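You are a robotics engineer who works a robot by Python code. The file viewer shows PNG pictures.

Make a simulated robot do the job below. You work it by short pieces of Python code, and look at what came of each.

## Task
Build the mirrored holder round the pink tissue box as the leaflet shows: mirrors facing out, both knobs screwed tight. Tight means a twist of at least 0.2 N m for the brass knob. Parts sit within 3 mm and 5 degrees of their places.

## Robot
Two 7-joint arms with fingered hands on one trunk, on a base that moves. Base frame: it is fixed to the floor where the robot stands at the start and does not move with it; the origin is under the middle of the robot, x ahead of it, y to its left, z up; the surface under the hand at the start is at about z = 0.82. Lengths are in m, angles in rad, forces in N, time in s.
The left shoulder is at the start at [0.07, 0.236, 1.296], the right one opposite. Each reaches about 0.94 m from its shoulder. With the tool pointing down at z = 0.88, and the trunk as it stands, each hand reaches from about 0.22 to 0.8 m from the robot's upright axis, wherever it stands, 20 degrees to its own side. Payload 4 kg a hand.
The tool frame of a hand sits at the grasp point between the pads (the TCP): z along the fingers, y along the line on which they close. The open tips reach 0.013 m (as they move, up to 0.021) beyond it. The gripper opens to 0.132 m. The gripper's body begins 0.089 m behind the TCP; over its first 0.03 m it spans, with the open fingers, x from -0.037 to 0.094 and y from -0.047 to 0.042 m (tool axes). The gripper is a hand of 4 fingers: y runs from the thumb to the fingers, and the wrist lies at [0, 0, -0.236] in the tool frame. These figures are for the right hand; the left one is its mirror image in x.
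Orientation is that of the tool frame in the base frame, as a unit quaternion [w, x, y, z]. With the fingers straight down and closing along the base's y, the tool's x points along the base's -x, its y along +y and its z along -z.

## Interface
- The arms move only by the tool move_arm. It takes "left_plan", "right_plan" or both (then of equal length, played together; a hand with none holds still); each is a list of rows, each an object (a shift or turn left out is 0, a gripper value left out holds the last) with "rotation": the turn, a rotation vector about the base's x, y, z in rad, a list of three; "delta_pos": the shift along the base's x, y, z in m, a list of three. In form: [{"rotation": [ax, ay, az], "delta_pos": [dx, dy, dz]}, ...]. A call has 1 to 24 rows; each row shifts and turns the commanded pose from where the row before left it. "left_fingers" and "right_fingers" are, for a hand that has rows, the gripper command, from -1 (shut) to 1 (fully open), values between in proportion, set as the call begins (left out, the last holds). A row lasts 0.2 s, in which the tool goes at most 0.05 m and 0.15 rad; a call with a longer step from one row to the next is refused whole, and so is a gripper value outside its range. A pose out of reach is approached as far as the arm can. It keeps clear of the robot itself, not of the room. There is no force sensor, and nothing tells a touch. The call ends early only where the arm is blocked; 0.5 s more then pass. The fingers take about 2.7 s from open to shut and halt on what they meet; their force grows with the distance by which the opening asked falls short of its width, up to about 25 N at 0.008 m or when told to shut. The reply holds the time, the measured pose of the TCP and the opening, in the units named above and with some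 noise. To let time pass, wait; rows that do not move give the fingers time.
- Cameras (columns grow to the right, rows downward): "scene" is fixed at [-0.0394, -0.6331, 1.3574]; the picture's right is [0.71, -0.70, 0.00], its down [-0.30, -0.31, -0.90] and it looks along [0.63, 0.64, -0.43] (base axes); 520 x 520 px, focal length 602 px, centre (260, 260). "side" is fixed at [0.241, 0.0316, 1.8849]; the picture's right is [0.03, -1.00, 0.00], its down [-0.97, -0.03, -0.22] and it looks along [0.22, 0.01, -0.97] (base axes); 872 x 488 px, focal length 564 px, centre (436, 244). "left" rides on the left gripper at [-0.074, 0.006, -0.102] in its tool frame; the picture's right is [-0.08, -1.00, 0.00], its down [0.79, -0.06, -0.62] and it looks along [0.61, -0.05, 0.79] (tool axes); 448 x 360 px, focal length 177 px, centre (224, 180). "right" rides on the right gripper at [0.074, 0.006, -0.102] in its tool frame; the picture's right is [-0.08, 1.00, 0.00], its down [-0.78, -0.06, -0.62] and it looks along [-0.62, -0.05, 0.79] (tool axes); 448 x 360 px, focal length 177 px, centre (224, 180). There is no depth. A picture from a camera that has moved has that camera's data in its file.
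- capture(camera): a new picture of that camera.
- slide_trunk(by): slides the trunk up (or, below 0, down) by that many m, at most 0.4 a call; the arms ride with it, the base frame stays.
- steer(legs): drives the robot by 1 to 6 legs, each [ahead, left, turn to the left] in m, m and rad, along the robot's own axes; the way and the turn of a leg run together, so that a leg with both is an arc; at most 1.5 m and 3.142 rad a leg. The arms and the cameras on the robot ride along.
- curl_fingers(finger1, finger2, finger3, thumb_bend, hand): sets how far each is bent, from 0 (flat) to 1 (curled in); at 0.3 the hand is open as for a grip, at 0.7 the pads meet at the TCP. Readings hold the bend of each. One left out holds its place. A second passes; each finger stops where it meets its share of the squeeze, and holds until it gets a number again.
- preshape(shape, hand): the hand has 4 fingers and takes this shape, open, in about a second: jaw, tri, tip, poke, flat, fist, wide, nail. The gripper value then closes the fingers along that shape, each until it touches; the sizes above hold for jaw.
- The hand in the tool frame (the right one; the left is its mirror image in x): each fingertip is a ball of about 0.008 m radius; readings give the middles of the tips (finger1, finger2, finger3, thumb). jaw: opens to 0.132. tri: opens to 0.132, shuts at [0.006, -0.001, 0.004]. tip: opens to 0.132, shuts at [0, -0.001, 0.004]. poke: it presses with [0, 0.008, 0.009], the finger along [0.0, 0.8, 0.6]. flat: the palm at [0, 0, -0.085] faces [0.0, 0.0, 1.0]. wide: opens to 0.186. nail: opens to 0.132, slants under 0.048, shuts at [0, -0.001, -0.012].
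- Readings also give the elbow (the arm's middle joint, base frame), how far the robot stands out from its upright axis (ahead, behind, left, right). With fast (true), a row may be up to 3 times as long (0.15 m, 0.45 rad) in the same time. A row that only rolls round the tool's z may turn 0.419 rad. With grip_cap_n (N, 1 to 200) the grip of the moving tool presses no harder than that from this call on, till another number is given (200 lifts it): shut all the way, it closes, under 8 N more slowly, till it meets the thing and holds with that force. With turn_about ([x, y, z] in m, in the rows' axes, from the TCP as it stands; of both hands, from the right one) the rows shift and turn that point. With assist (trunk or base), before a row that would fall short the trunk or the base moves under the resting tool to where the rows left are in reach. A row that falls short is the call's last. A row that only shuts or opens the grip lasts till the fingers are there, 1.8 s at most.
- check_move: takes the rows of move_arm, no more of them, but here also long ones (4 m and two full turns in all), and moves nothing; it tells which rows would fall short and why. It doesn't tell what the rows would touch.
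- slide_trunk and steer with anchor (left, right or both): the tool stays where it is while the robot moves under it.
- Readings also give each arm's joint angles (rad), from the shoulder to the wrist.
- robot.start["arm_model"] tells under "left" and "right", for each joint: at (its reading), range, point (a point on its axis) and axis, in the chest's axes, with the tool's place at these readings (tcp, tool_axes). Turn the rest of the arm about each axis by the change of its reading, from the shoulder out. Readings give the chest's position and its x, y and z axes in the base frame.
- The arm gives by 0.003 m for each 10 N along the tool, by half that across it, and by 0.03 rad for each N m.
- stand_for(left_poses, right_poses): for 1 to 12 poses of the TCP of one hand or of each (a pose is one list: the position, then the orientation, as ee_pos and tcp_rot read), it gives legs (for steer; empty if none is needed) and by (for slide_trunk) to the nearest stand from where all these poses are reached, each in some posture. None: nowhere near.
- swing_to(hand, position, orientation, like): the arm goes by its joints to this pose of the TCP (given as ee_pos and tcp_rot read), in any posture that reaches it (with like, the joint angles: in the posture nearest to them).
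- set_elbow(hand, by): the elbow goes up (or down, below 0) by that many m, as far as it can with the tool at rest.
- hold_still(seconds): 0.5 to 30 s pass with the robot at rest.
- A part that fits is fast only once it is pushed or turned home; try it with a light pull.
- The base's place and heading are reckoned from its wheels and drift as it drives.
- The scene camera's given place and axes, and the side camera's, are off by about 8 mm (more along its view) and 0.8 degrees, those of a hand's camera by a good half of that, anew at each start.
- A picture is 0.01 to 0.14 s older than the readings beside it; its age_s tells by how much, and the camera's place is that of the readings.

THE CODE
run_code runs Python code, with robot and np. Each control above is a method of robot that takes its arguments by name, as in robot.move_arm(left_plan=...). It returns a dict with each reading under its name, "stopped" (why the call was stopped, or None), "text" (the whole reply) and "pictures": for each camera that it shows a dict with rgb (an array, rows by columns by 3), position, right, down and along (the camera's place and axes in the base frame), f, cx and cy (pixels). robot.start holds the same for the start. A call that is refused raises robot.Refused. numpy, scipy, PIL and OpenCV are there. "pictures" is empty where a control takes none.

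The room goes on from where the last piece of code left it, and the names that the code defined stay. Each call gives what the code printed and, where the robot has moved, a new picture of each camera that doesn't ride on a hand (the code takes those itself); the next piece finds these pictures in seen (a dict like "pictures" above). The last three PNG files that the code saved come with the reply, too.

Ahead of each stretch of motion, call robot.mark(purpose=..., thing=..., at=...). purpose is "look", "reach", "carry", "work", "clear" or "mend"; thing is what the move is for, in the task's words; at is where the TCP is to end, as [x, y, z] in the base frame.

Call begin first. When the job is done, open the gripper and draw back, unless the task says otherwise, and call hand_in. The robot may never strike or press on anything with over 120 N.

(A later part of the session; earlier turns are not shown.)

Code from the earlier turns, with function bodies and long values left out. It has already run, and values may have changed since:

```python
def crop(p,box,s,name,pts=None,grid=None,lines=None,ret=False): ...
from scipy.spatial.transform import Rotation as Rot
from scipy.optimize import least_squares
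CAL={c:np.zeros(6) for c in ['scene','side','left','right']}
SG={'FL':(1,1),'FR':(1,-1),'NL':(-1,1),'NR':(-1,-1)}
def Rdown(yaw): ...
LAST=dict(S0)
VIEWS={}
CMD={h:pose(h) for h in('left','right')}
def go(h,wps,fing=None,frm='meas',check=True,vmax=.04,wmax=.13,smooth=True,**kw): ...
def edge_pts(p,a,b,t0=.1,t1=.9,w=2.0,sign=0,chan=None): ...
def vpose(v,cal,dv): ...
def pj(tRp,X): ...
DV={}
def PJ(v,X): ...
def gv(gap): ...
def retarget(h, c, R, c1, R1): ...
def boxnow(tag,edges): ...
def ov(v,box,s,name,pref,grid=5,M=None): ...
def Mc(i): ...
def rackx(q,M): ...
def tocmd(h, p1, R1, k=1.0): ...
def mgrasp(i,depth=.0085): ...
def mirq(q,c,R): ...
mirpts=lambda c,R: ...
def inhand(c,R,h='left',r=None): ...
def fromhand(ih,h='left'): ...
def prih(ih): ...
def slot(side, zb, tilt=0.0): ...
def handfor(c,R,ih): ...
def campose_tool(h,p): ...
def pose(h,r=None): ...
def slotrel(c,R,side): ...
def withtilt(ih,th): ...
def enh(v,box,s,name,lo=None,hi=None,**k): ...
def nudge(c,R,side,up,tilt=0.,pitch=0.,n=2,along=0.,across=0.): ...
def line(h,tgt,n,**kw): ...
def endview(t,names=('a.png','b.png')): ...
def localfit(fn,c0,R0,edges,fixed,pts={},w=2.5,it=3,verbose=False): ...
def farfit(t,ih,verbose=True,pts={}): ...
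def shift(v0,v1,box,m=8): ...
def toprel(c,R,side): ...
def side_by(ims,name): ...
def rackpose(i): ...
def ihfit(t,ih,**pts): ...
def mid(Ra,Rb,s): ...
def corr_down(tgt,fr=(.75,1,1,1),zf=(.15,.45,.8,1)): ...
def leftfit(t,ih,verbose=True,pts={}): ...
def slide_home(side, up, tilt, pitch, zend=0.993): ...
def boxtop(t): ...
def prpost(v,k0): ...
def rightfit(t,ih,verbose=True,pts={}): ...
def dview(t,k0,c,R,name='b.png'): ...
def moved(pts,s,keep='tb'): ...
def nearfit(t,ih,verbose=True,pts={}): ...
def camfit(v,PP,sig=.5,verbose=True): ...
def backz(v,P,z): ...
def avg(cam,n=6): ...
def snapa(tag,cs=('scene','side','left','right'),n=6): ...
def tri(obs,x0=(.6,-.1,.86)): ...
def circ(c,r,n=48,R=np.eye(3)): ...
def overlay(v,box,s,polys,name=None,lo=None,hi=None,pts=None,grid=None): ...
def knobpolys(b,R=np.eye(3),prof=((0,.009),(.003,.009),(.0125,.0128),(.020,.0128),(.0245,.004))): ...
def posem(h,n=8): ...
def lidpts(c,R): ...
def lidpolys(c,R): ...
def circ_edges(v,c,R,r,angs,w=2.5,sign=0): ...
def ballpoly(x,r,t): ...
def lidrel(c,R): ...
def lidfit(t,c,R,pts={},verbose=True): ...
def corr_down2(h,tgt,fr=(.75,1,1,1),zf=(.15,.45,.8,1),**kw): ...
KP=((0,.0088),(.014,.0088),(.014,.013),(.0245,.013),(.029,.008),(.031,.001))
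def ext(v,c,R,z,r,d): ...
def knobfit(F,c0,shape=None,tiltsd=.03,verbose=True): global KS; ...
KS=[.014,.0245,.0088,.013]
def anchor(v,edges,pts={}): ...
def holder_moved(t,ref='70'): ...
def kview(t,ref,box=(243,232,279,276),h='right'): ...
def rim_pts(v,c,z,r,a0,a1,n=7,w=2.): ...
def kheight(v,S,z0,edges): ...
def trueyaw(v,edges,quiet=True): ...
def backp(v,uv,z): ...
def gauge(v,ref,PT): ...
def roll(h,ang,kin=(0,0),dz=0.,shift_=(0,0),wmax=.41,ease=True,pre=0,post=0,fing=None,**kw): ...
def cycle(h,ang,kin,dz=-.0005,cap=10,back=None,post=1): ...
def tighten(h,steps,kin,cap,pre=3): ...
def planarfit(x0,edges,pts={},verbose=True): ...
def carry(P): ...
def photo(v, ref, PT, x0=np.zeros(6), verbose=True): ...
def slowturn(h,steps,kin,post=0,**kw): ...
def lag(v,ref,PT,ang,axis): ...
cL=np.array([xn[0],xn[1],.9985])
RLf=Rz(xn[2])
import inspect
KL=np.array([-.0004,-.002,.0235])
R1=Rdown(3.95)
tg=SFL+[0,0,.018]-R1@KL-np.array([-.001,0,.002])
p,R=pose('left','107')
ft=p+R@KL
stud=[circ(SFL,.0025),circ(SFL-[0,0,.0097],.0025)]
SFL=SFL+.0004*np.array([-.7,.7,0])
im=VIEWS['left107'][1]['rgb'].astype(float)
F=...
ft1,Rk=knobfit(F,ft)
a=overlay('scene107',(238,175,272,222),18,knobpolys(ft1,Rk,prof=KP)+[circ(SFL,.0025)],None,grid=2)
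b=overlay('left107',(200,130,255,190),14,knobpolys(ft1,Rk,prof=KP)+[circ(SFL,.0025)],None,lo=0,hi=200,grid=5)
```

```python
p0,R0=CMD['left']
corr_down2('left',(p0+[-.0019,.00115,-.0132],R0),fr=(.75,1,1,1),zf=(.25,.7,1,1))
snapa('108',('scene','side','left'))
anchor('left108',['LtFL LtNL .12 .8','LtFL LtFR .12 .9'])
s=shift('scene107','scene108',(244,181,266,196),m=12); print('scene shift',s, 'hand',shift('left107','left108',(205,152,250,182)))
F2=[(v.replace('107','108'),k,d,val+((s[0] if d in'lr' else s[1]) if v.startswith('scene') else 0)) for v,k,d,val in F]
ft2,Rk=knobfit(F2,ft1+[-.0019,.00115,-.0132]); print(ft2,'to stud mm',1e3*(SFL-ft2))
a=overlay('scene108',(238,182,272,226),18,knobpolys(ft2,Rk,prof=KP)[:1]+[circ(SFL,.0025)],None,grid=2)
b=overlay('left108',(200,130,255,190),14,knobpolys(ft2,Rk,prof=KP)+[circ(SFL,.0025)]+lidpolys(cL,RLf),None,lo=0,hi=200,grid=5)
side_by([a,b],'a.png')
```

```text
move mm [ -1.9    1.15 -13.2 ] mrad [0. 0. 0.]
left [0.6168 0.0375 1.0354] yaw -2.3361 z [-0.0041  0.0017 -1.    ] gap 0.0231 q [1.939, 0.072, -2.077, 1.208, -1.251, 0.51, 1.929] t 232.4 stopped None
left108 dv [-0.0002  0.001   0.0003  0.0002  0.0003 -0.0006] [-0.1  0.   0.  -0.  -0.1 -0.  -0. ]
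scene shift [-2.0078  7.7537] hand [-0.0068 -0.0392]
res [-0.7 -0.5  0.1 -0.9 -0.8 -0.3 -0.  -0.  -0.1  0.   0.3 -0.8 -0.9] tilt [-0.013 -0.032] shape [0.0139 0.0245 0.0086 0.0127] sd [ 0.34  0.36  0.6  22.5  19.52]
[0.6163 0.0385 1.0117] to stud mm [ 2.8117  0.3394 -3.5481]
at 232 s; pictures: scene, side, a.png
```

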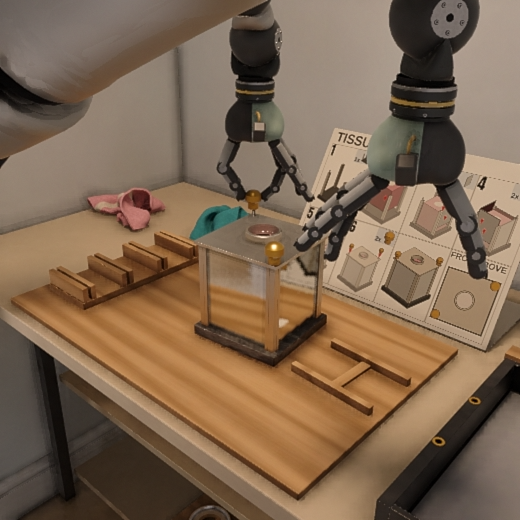

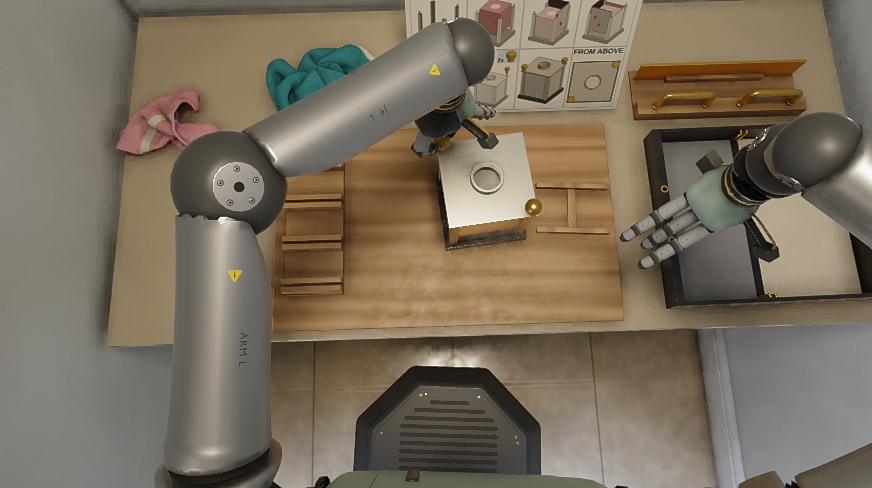

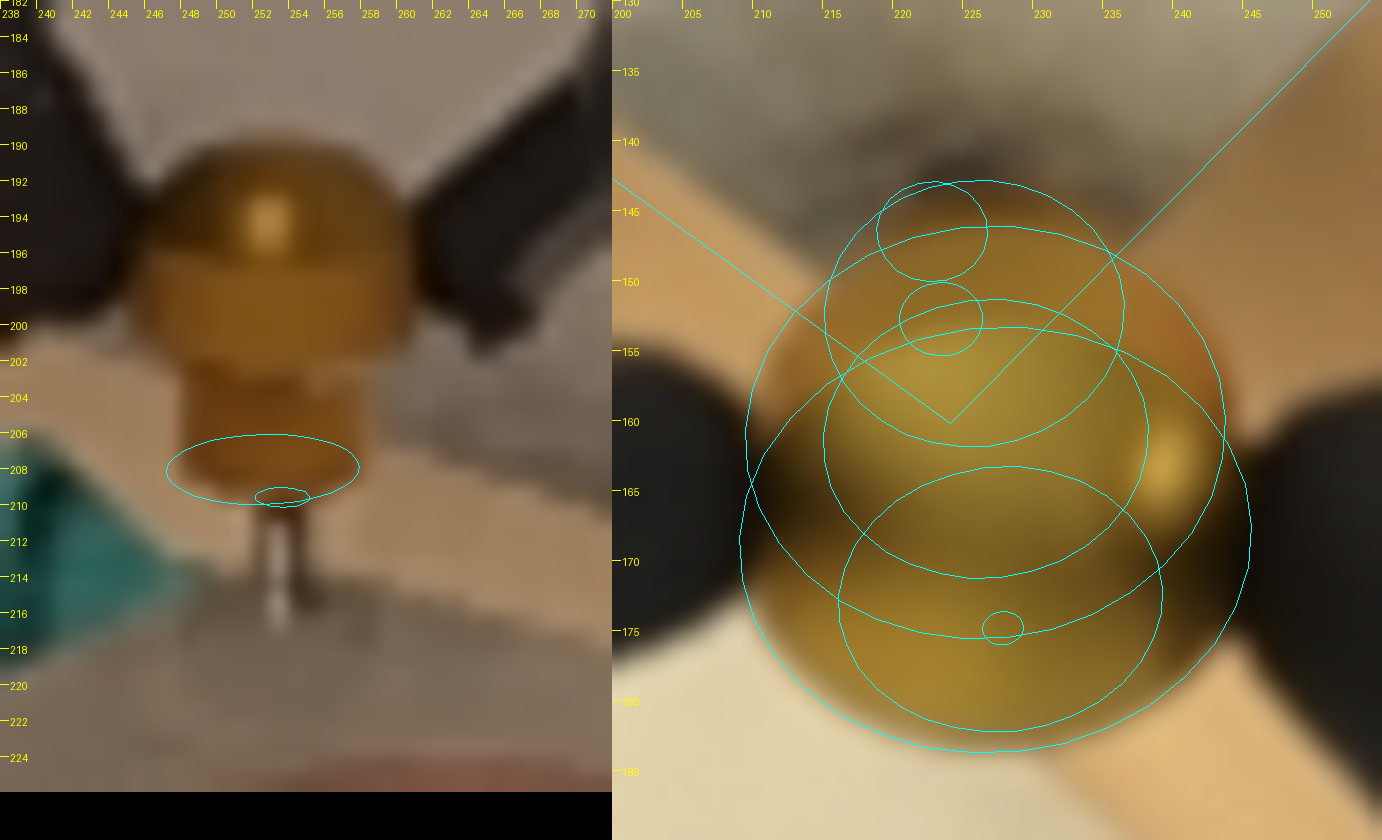

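```python
def anchor2(v,edges,ref,d,pts={}):
    ML=lidpts(cL,RLf); t1,R1_,_=vpose(ref,CAL,DV)
    def r0(x):
        t,R,_=vpose(v,CAL,{v:x}); return np.r_[t-t1-d,.1*Rot.from_matrix(R@R1_.T).as_rotvec()]
    x0=least_squares(r0,np.zeros(6),x_scale=.01).x; DV[v]=x0.copy()
    for it in range(3):
        E=[]
        for e in edges:
            e=e.split(); P=edge_pts(VIEWS[v][1],*PJ(v,[ML[e[0]],ML[e[1]]]),float(e[2]),float(e[3]),w=4 if it==0 else 2)
            if len(P): E.append((e[0],e[1],P))
        def res(x):
            C=vpose(v,CAL,{v:x}); r=[(x-x0)/np.array([.0015]*3+[.003]*3)]
            for a,b,P in E:
                A,B=pj(C,[ML[a],ML[b]]); dd=(B-A)/np.linalg.norm(B-A); r.append((P-A)@np.array([-dd[1],dd[0]])/.3)
            for k,u in pts.items(): r.append((pj(C,[ML[k]])[0]-np.array(u))/.4)
            return np.concatenate(r)
        s=least_squares(res,DV[v],x_scale=.01,loss='soft_l1'); DV[v]=s.x
    t,R,_=vpose(v,CAL,DV); print(v,[len(e[2]) for e in E],'res',(res(s.x)[6:]*.3).round(1),'moved mm',1e3*(t-t1),'mrad',1e3*Rot.from_matrix(R@R1_.T).as_rotvec())
anchor2('left108',['LtFL LtNL .14 .8','LtFL LtFR .14 .9'],'left107',np.array([-.0019,.00115,-.0132]))
ft2,Rk=knobfit(F2,ft1+[-.0019,.00115,-.0132]); print(ft2,'to stud mm',1e3*(SFL-ft2))
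overlay('left108',(20,0,420,200),3,lidpolys(cL,RLf),'b.png')
a=overlay('scene108',(238,182,272,226),18,knobpolys(ft2,Rk,prof=KP)[:1]+[circ(SFL,.0025)],None,grid=2)
b=overlay('left108',(200,130,255,190),14,knobpolys(ft2,Rk,prof=KP)+[circ(SFL,.0025)]+lidpolys(cL,RLf),None,lo=0,hi=200,grid=5)
side_by([a,b],'a.png')
im=VIEWS['scene108'][1]['rgb'].astype(float)
for y in (205,206,207,208,210,211,212): print(y,im[y,245:262,1].round().astype(int))
```

```text
left108 [6, 6] res [-0.   0.1  0.  -0.  -0.  -0.1 -0.1  0.1  0.2 -0.1 -0.1 -0. ] moved mm [ -2.2477   2.1901 -12.9093] mrad [ 0.3291  0.4132 -1.4904]
res [-0.4 -0.   0.2 -0.3  0.  -0.2 -0.1  0.1 -0.2  0.1  0.2 -0.3 -0.3] tilt [0.005 0.004] shape [0.0138 0.0246 0.0087 0.0129] sd [ 0.35  0.36  0.61 22.54 19.75]
[0.6189 0.0402 1.0105] to stud mm [ 0.2476 -1.3685 -2.3148]
205 [125 126 120  72  60  63  64  63  63  68  71  74  80  95  92  92  90]
206 [125 127 120  71  60  63  66  69  71  73  73  74  78  98  99  94  94]
207 [128 129 122  71  58  64  68  71  74  76  74  71  74 105 120 121 114]
208 [130 130 129  91  71  61  65  71  71  72  68  69  82 114 122 122 122]
210 [130 134 132 133 135 136 136  72  46  45 110 134 135 126 125 125 126]
211 [111 133 137 135 135 137 139  92 106  56 111 135 132 125 125 126 127]
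212 [ 93 108 136 138 136 139 135  88 126  65 114 137 134 128 126 127 128]
at 232 s; pictures: b.png, a.png
```

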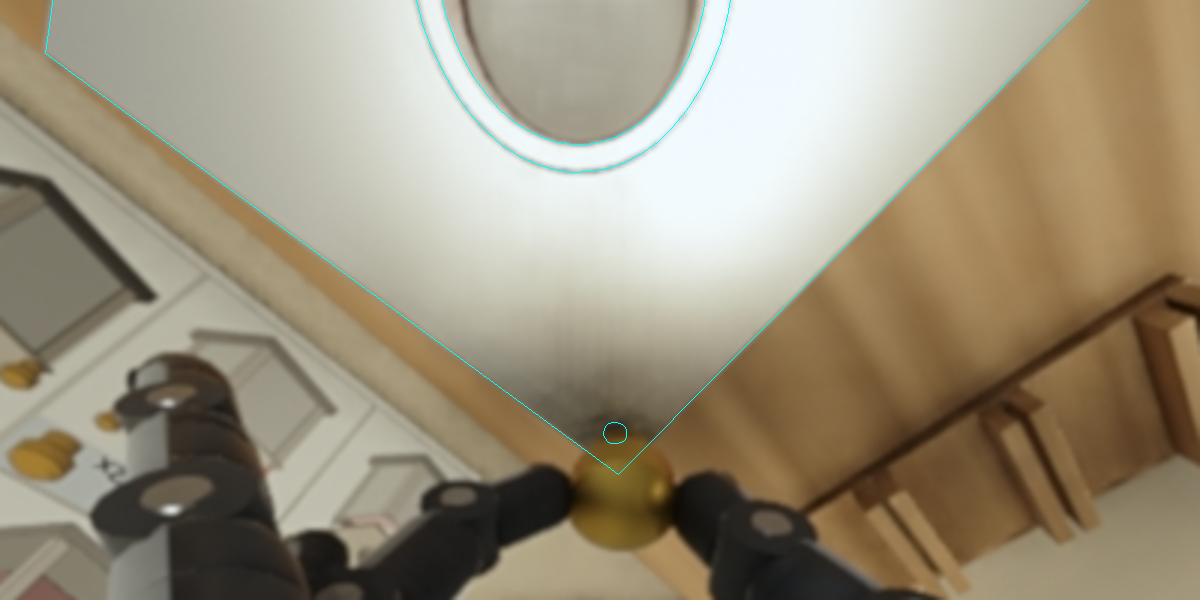

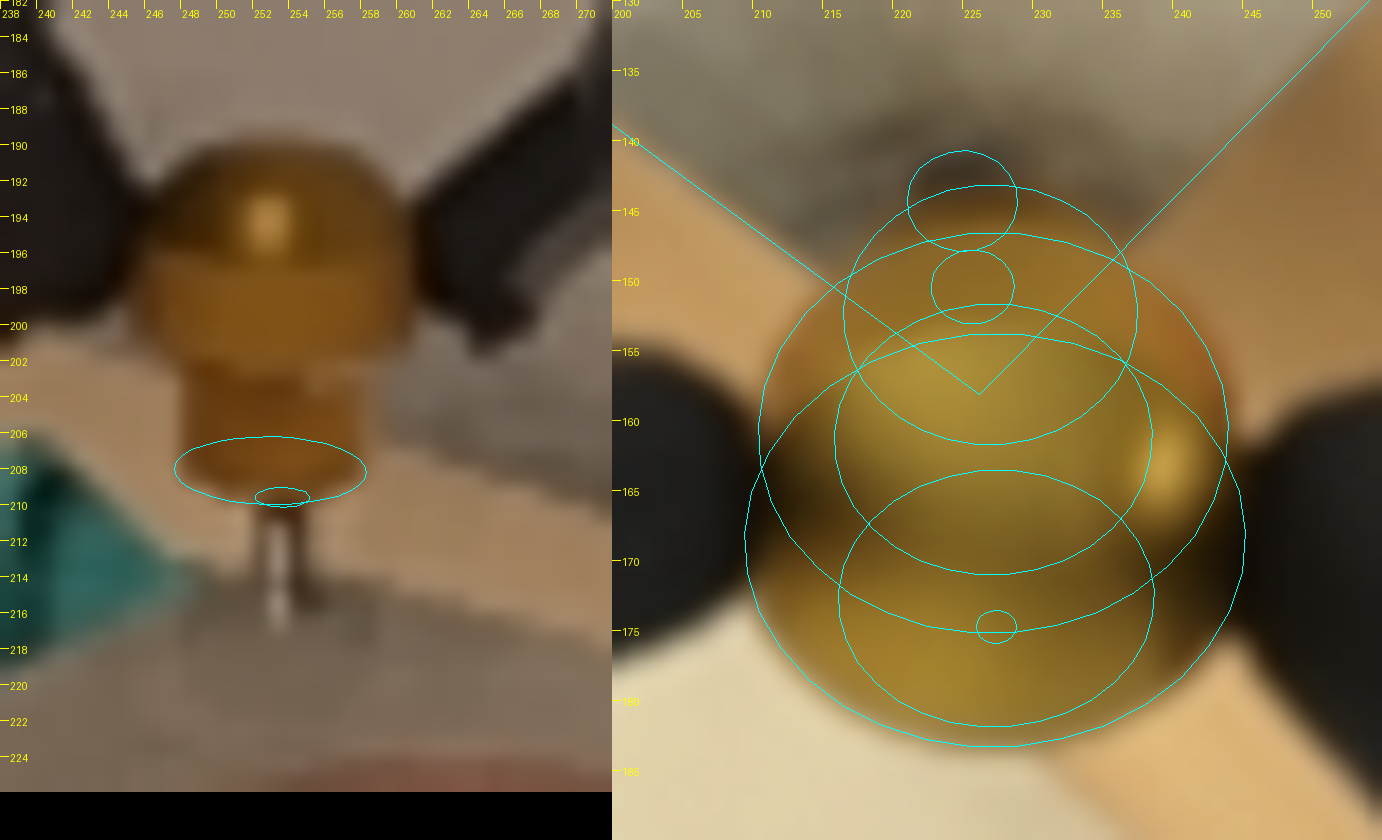

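```python
p0,R0=CMD['left']
corr_down2('left',(p0+[.00015,-.001,-.0058],R0),fr=(1,1,1,1,1),zf=(.1,.35,.7,1,1))
snapa('109',('scene','side','left'))
s=shift('scene108','scene109',(242,188,264,203),m=12); print('scene shift',s, 'hand',shift('left107','left109',(205,152,250,182)))
anchor2('left109',['LtFL LtNL .16 .8','LtFL LtFR .16 .9'],'left108',np.array([.00015,-.001,-.0058]))
holder_moved('109','96'); print(LAST['left_fingertips'])
a=overlay('scene109',(238,182,272,226),18,[circ(SFL,.0025)],None,grid=2)
b=overlay('left109',(200,130,255,190),14,[circ(SFL,.0025)]+lidpolys(cL,RLf),None,lo=0,hi=200,grid=5)
side_by([a,b],'a.png')
```

```text
move mm [ 0.15 -1.   -5.8 ] mrad [0. 0. 0.]
left [0.6184 0.0381 1.0314] yaw -2.3375 z [-0.004   0.0017 -1.    ] gap 0.0231 q [1.929, 0.07, -2.079, 1.203, -1.246, 0.503, 1.929] t 233.5 stopped None
scene shift [0.5071 2.8184] hand [-0.1011 -0.0613]
left109 [6, 6] res [ 0.   0.1  0.  -0.1 -0.  -0.  -0.1  0.1  0.1 -0.1 -0.1  0.1] moved mm [ 0.3605 -0.5983 -5.5183] mrad [-0.2365  0.3023 -0.4077]
holder px: scene base near [-0. -0.] left [ 0.02 -0.05] right [-0. -0.] side base NL [-0.01 -0.01]
[[-0.023, 0.0887, -0.0009], [-0.0002, 0.0179, 0.0054], [0.0235, 0.0772, 0.0044], [0.0, -0.0212, 0.0033]]
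at 234 s; pictures: scene, side, a.png
```

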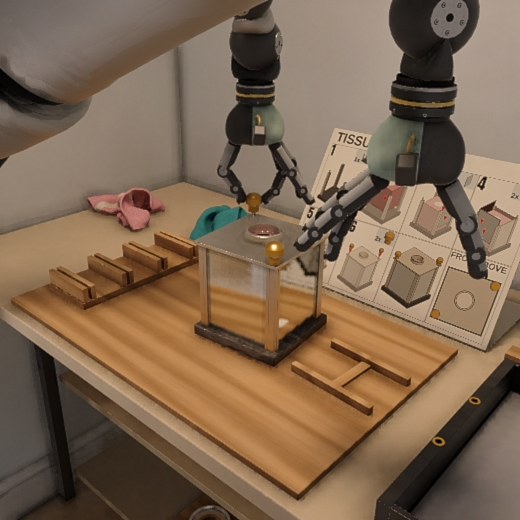

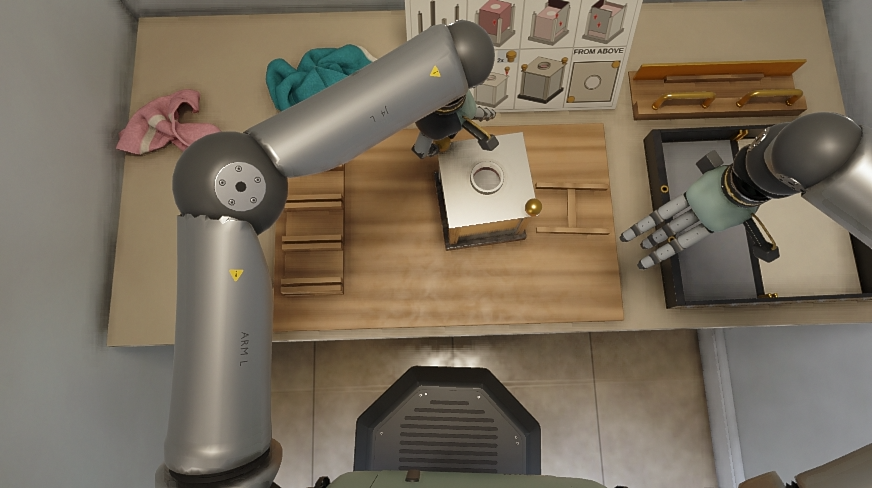

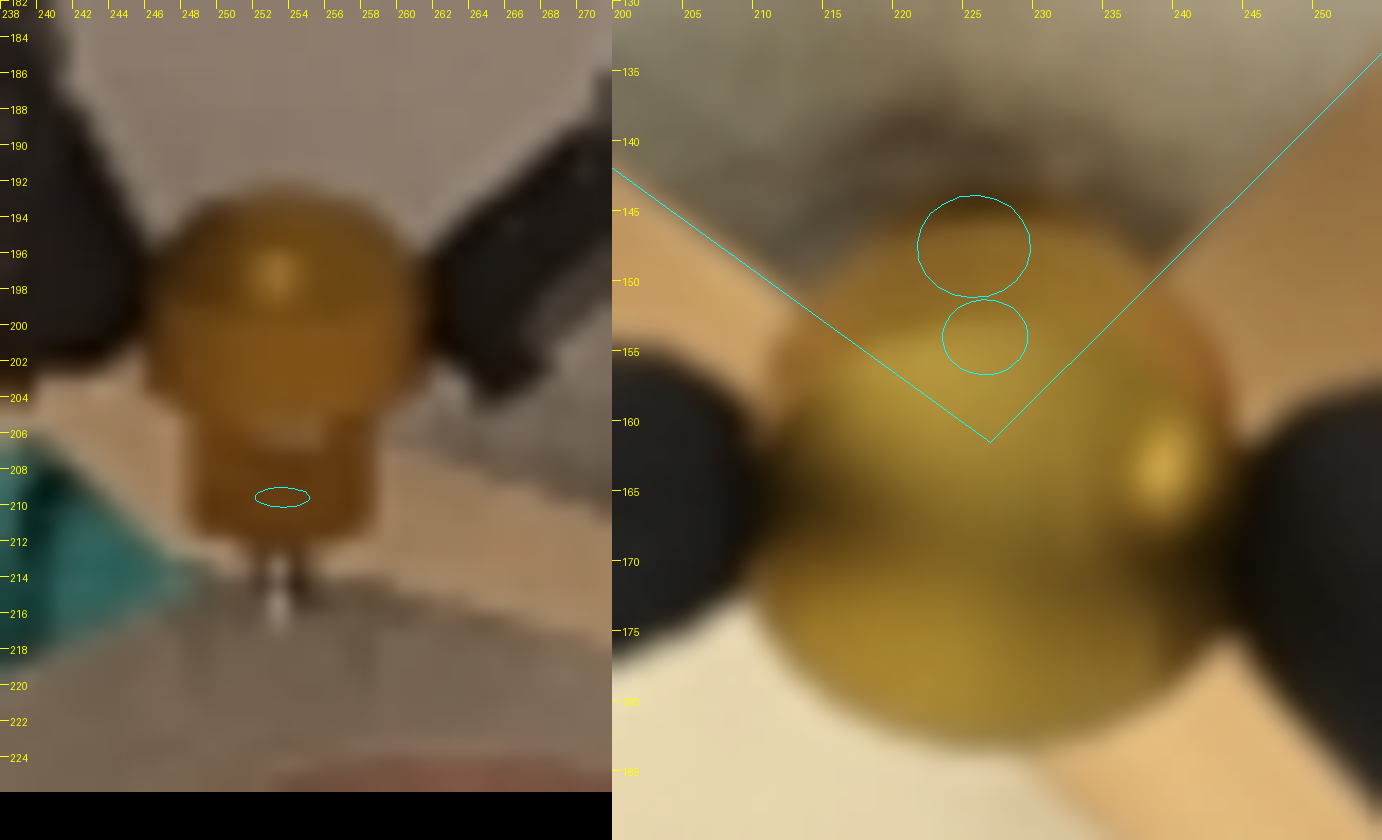

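```python
p0,R0=CMD['left']
corr_down2('left',(p0+[0,0,-.0045],R0),fr=(1,1,1),zf=(.55,1,1))
snapa('110',('scene','side','left'))
s=shift('scene109','scene110',(246,191,262,203),m=12); print('scene shift',s, 'hand',shift('left107','left110',(205,152,250,182)))
anchor2('left110',['LtFL LtNL .18 .8','LtFL LtFR .18 .9'],'left109',np.array([0,0,-.004]))
holder_moved('110','96'); print(LAST['left_fingertips'],CMD['left'][0])
a=overlay('scene110',(238,182,272,226),18,[circ(SFL,.0025),circ([SFL[0],SFL[1],.9985],.0088)],None,grid=2)
b=overlay('left110',(200,130,255,190),14,lidpolys(cL,RLf),None,lo=0,hi=200,grid=5)
side_by([a,b],'a.png')
```

```text
move mm [ 0.   0.  -4.5] mrad [0. 0. 0.]
left [0.6184 0.0376 1.0266] yaw -2.3361 z [-0.0022  0.0016 -1.    ] gap 0.0231 q [1.922, 0.072, -2.079, 1.204, -1.241, 0.496, 1.93] t 234.2 stopped None
scene shift [0.1615 2.2996] hand [-0.5685 -0.1257]
left110 [6, 6] res [ 0.   0.   0.1 -0.1  0.1 -0.1 -0.   0.1 -0.  -0.2 -0.1  0.3] moved mm [ 0.3704  0.2337 -3.7351] mrad [-0.2652  0.1403 -0.0067]
holder px: scene base near [0.02 0.01] left [ 0.03 -0.04] right [-0. -0.] side base NL [-0.   -0.01]
[[-0.023, 0.0887, -0.0009], [-0.0002, 0.0179, 0.0054], [0.0235, 0.0772, 0.0044], [0.0, -0.0212, 0.0033]] [0.6204 0.0377 1.0242]
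at 234 s; pictures: scene, side, a.png
```

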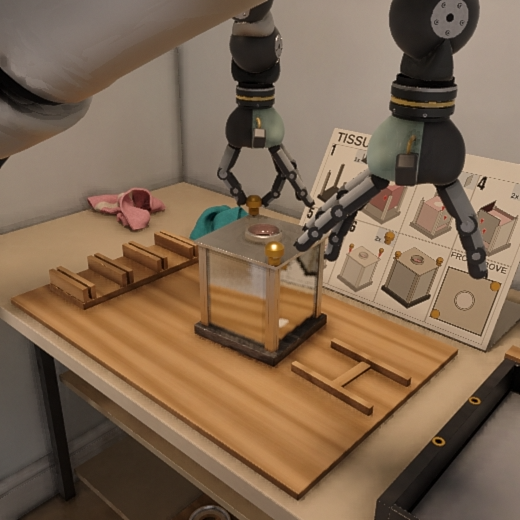

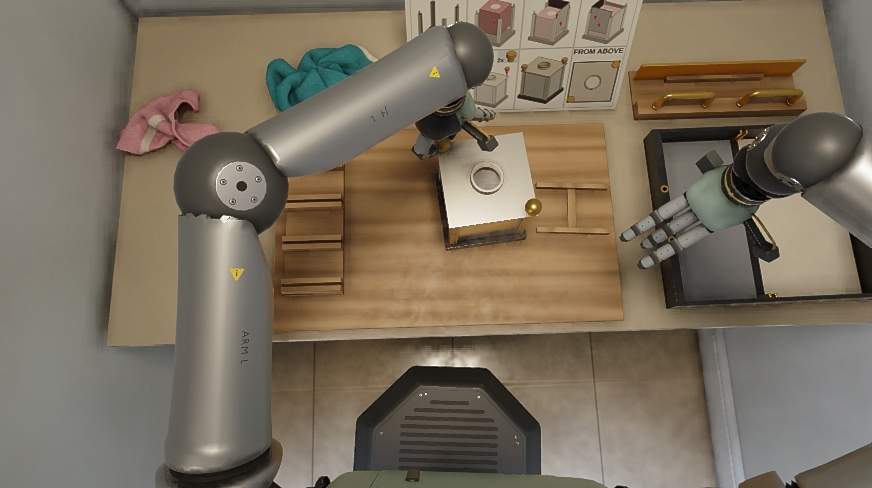

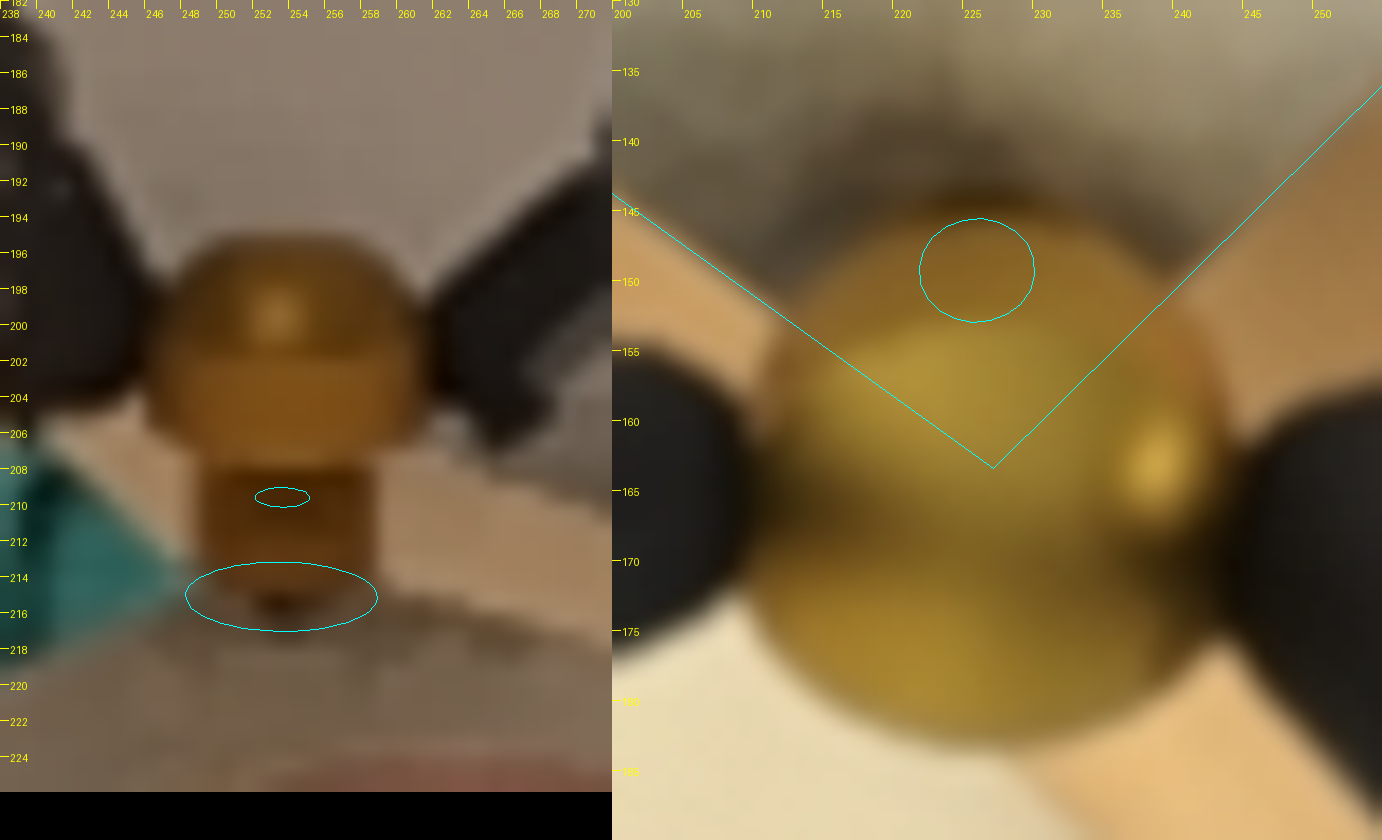

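```python
print([ (j['range']) for j in robot.start['arm_model']['left']['joints']] if 'joints' in robot.start['arm_model']['left'] else robot.start['arm_model']['left'])
KINL=(-.0003,-.0018)
robot.mark(purpose='work',thing='second brass knob',at=(CMD['left'][0]-[0,0,.003]).tolist())
r=roll('left',-1.2,kin=KINL,dz=-.0009,ease=False,wmax=.3)
snapa('111',('scene','side','left')); holder_moved('111','96')
print('hand',shift('left107','left111',(205,152,250,182)))
side_by([crop(VIEWS['scene110'][1],(232,182,276,226),16,None,grid=2,ret=True),crop(VIEWS['scene111'][1],(232,182,276,226),16,None,grid=2,ret=True)],'a.png')
crop(VIEWS['scene111'][1],(215,150,335,270),8,'b.png',grid=10)
```

```text
{'at': [2.21482, 0.73199, -1.99526, 1.87082, -1.46136, 0.45082, -2.07886], 'range': [[-1.15192, 2.96706], [-0.40143, 2.56563], [-2.56563, 2.56563], [0.03491, 2.51327], [-1.46608, 1.46608], [-2.00713, 2.00713], [-3.00197, 3.00197]], 'point': [[0.0658, 0.162, 0.0005], [0.0658, 0.2353, 0.0005], [0.1277, 0.3049, 0.0473], [0.295, 0.4461, 0.1576], [0.467, 0.2231, 0.1446], [0.4972, 0.2398, 0.0741], [0.4975, 0.2398, 0.0191]], 'axis': [[0.0, -1.0, -0.0002], [-0.603, -0.0002, 0.7978], [-0.5934, -0.6683, -0.4486], [0.3299, 0.3065, -0.8929], [-0.7839, -0.4381, -0.44], [-0.4869, 0.8735, -0.0023], [-0.0053, -0.0003, 1.0]], 'slides': [False, False, False, False, False, False, False], 'tcp': [0.4985, 0.2399, -0.1622], 'tool_axes': [[-1.0, -0.0004, -0.0053], [-0.0004, 1.0, 0.0003], [0.0053, 0.0003, -1.0]]}
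t 235.5 z 1.0261 gap 0.0233 q7 0.848 err mm [-1.3  1.5  2.8] mrad [-2.   4.1 -4.4] by rot -2.8 [[-0.023, 0.0887, -0.0009], [-0.0002, 0.0179, 0.0054], [0.0235, 0.0772, 0.0044], [0.0, -0.0212, 0.0033]]
holder px: scene base near [-0.01 -0.06] left [ 0.08 -0.04] right [ 0.   -0.01] side base NL [-0.02 -0.01]
hand [ 0.4887 -0.0734]
at 235 s; pictures: scene, side, a.png, b.png
```

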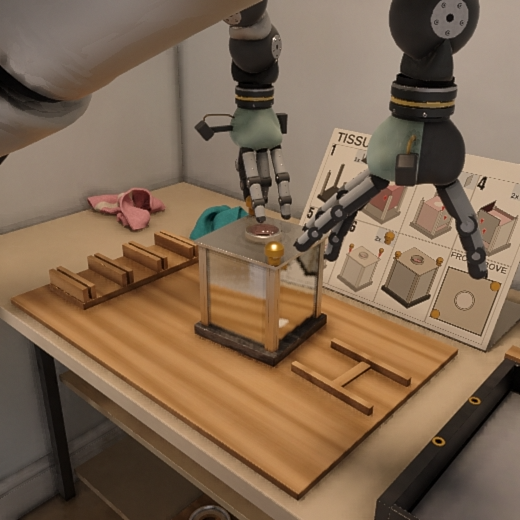

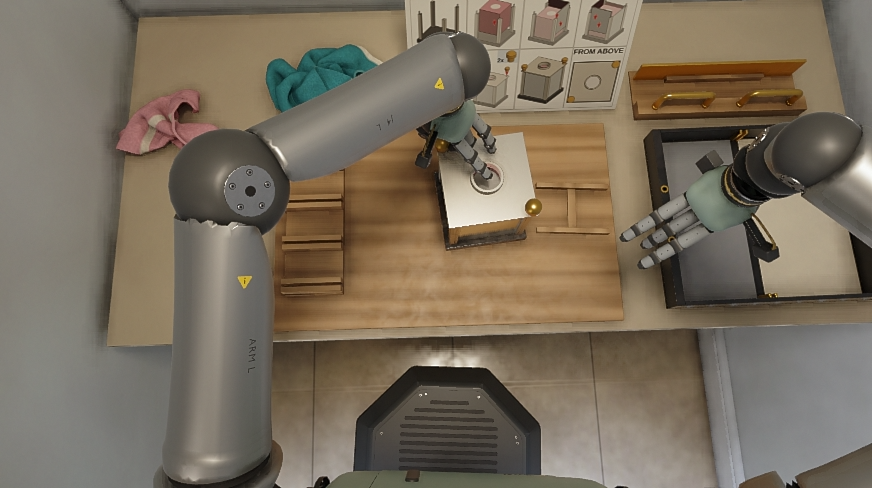

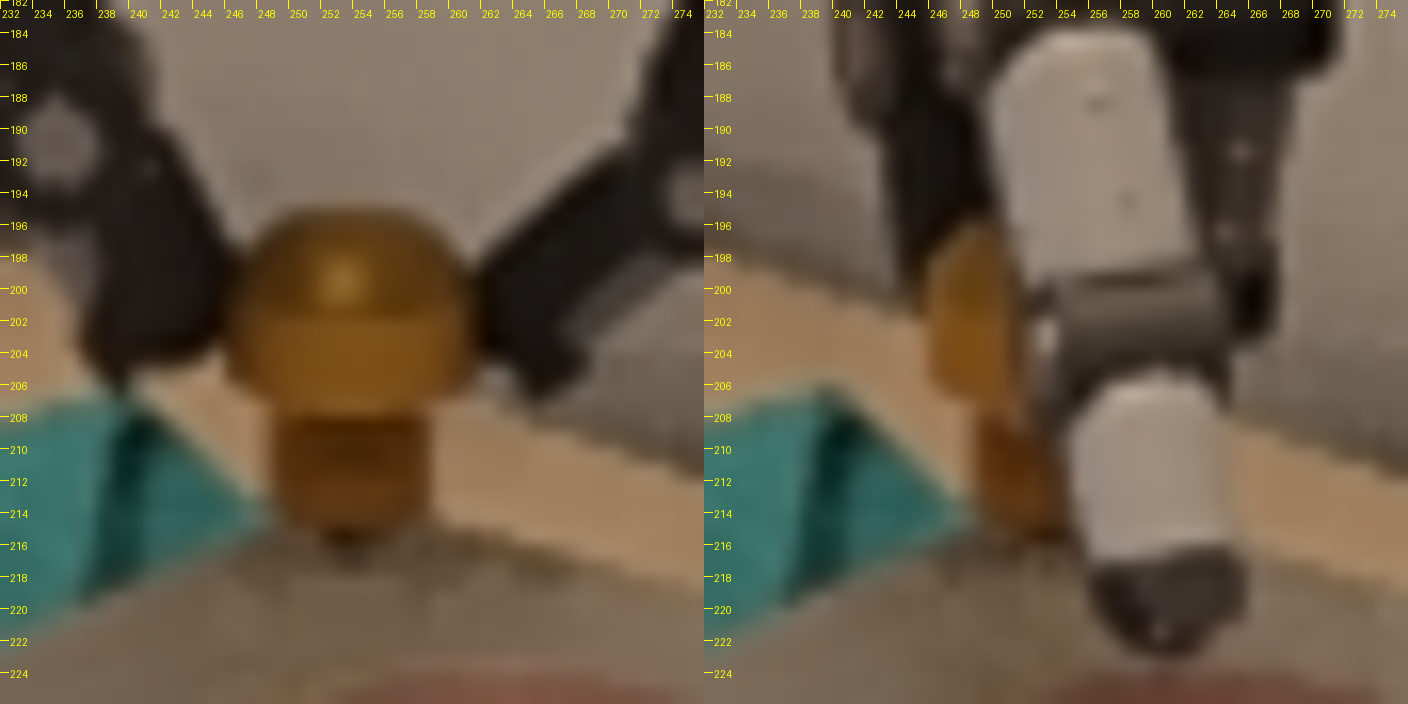

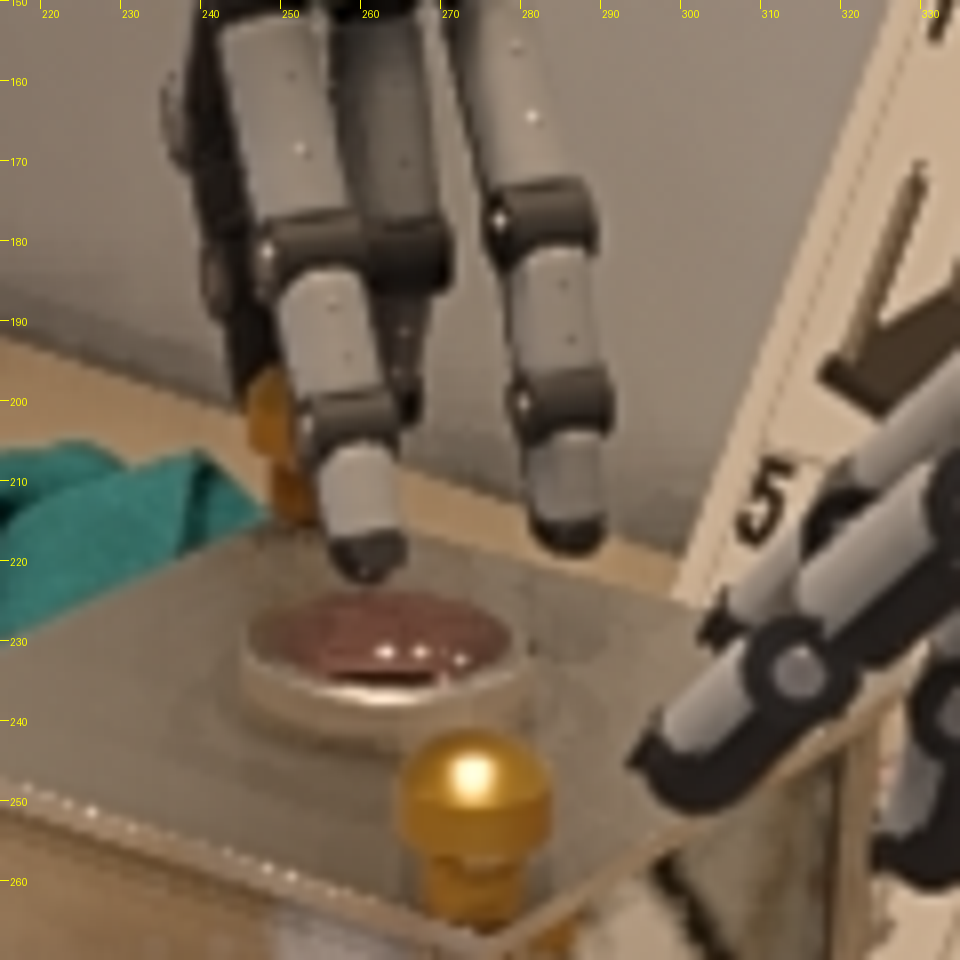

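```python
r=roll('left',-3.55,kin=KINL,dz=-.0005,post=1)
snapa('112',('scene','side','left')); holder_moved('112','96')
print('hand',shift('left107','left112',(205,152,250,182)), LAST['left_joint angles'])
side_by([crop(VIEWS['scene110'][1],(232,182,276,226),16,None,grid=2,ret=True),crop(VIEWS['scene112'][1],(232,182,276,226),16,None,grid=2,ret=True)],'a.png')
side_by([enh('left110',(185,115,265,195),8,None,lo=0,hi=170,grid=5,ret=True),enh('left112',(185,115,265,195),8,None,lo=0,hi=170,grid=5,ret=True)],'b.png')
```

```text
t 237.9 z 1.0264 gap 0.0233 q7 -2.639 err mm [-0.1 -1.4  3.6] mrad [ 2.  -3.3 -7.5] by rot -10.0 [[-0.023, 0.0887, -0.0009], [-0.0002, 0.0179, 0.0054], [0.0235, 0.0772, 0.0044], [0.0, -0.0212, 0.0033]]
holder px: scene base near [ 0.   -0.02] left [ 0.1  -0.01] right [-0.01  0.  ] side base NL [-0.08  0.02]
hand [-0.14    0.1804] [2.054, 0.01, -2.332, 1.299, -0.951, 0.651, -2.639]
at 238 s; pictures: scene, side, a.png, b.png
```

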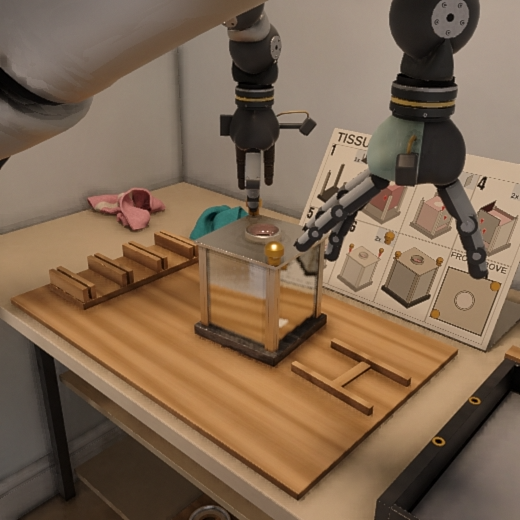

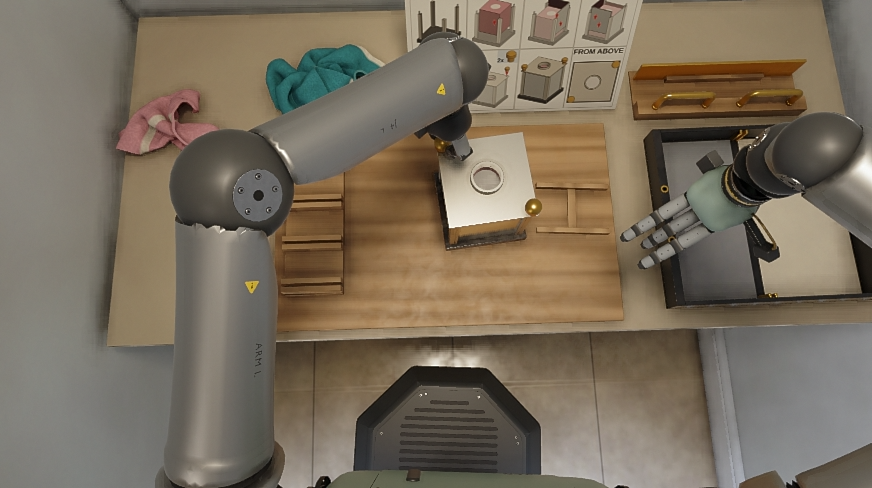

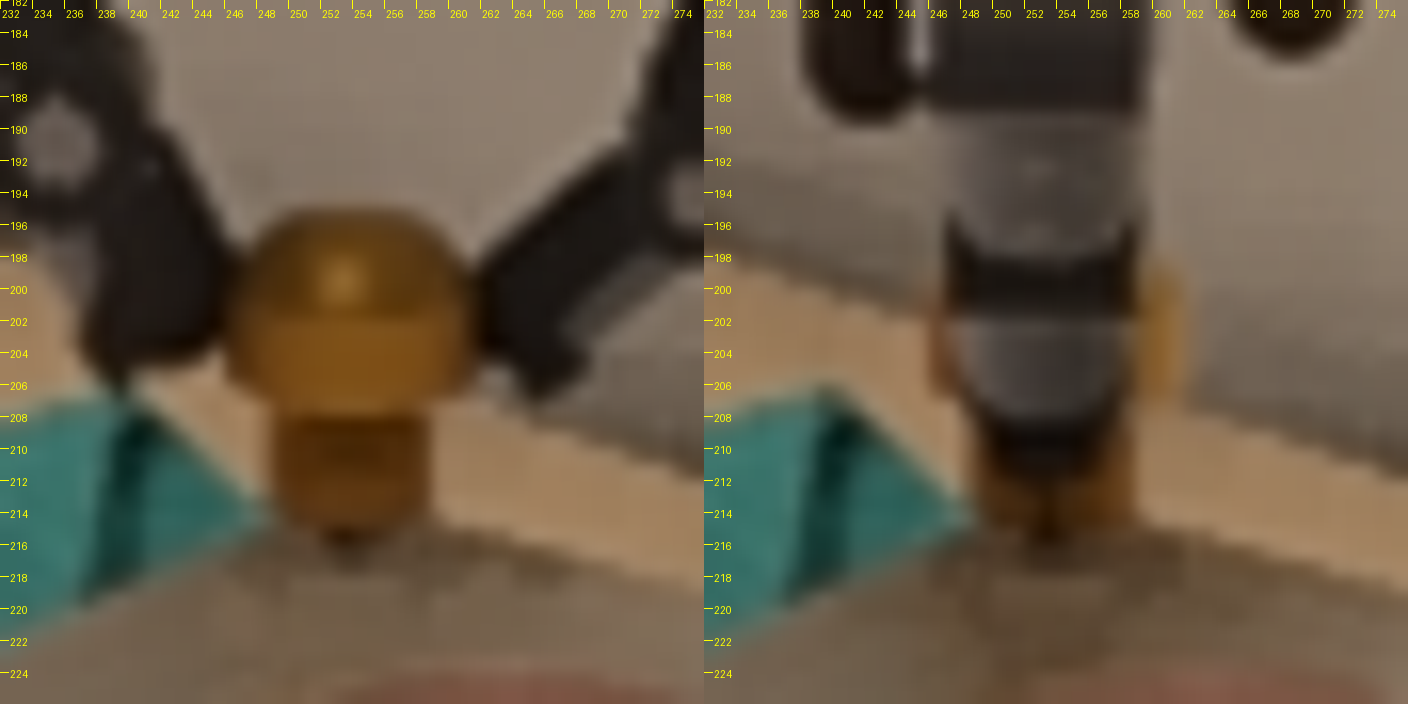

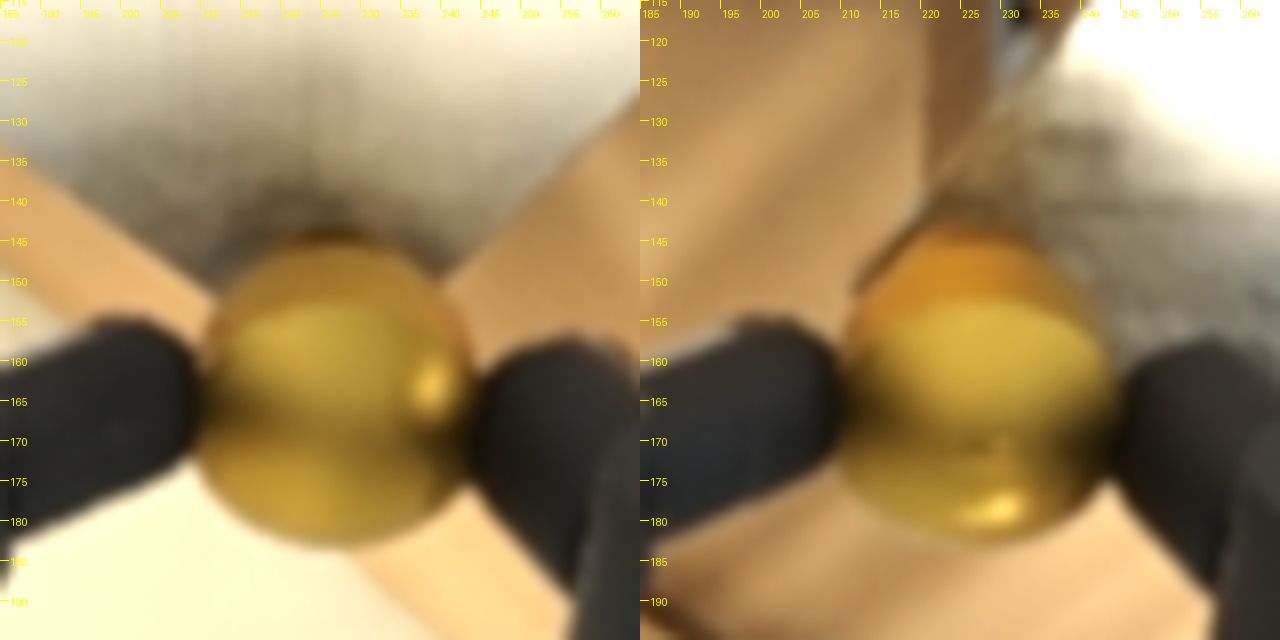

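```python
p,R=pose('left','111'); tips=np.array(VIEWS['left111'][2]['left_fingertips']); P=p+tips@R.T; print(p,P)
C=vpose('scene111',CAL,DV)
polys=[circ(q,.008,R=C[1]) for q in P]+[circ(cL+[0,0,.012],.0275,n=64)]
overlay('scene111',(235,185,300,245),15,polys,'a.png',grid=5)
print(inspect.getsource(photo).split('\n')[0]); print(LAST['left_bend'])
```

```text
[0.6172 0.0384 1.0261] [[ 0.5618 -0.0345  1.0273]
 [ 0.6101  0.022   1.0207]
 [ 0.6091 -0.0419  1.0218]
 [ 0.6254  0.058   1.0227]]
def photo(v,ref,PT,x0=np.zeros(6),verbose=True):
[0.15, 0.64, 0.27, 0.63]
at 238 s; pictures: a.png
```

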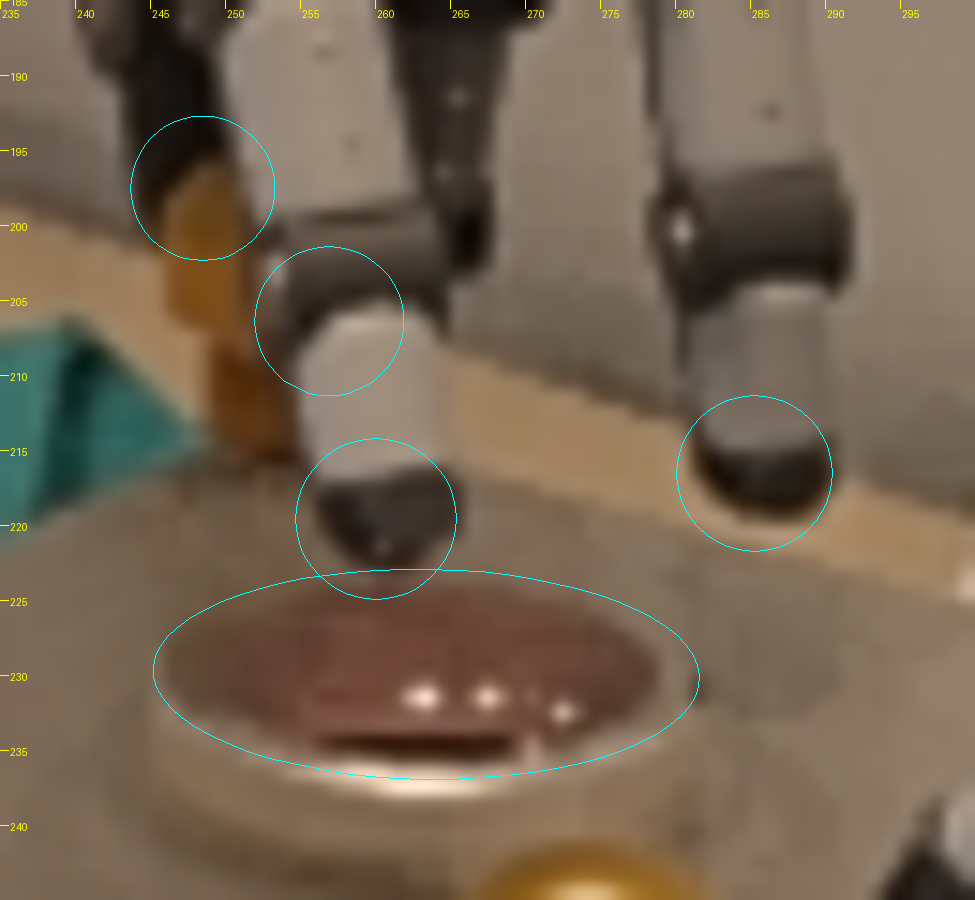

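```python
r=roll('left',5.7,kin=KINL,pre=1,fing=gv(.036))
snapa('113',('scene','side','left')); holder_moved('113','96'); print(LAST['left_joint angles'],LAST['left_bend'])
side_by([crop(VIEWS['scene110'][1],(232,182,276,226),16,None,grid=2,ret=True),crop(VIEWS['scene113'][1],(232,182,276,226),16,None,grid=2,ret=True)],'a.png')
side_by([enh('left110',(185,115,265,195),8,None,lo=0,hi=170,grid=5,ret=True),enh('left113',(185,115,265,195),8,None,lo=0,hi=170,grid=5,ret=True)],'b.png')
```

```text
t 242.5 z 1.0254 gap 0.0361 q7 2.834 err mm [-1.6 -0.6  2.6] mrad [-3.5  3.2  3.1] by rot 2.2 [[-0.0233, 0.1021, -0.0122], [-0.0005, 0.026, 0.005], [0.0234, 0.1035, -0.0121], [-0.0002, -0.0277, 0.0037]]
holder px: scene base near [-0.03  0.01] left [-0.01 -0.02] right [-0.01  0.  ] side base NL [-0.07  0.03]
[1.862, 0.093, -1.981, 1.173, -1.326, 0.415, 2.834] [0.01, 0.59, 0.01, 0.59]
at 243 s; pictures: scene, side, a.png, b.png
```

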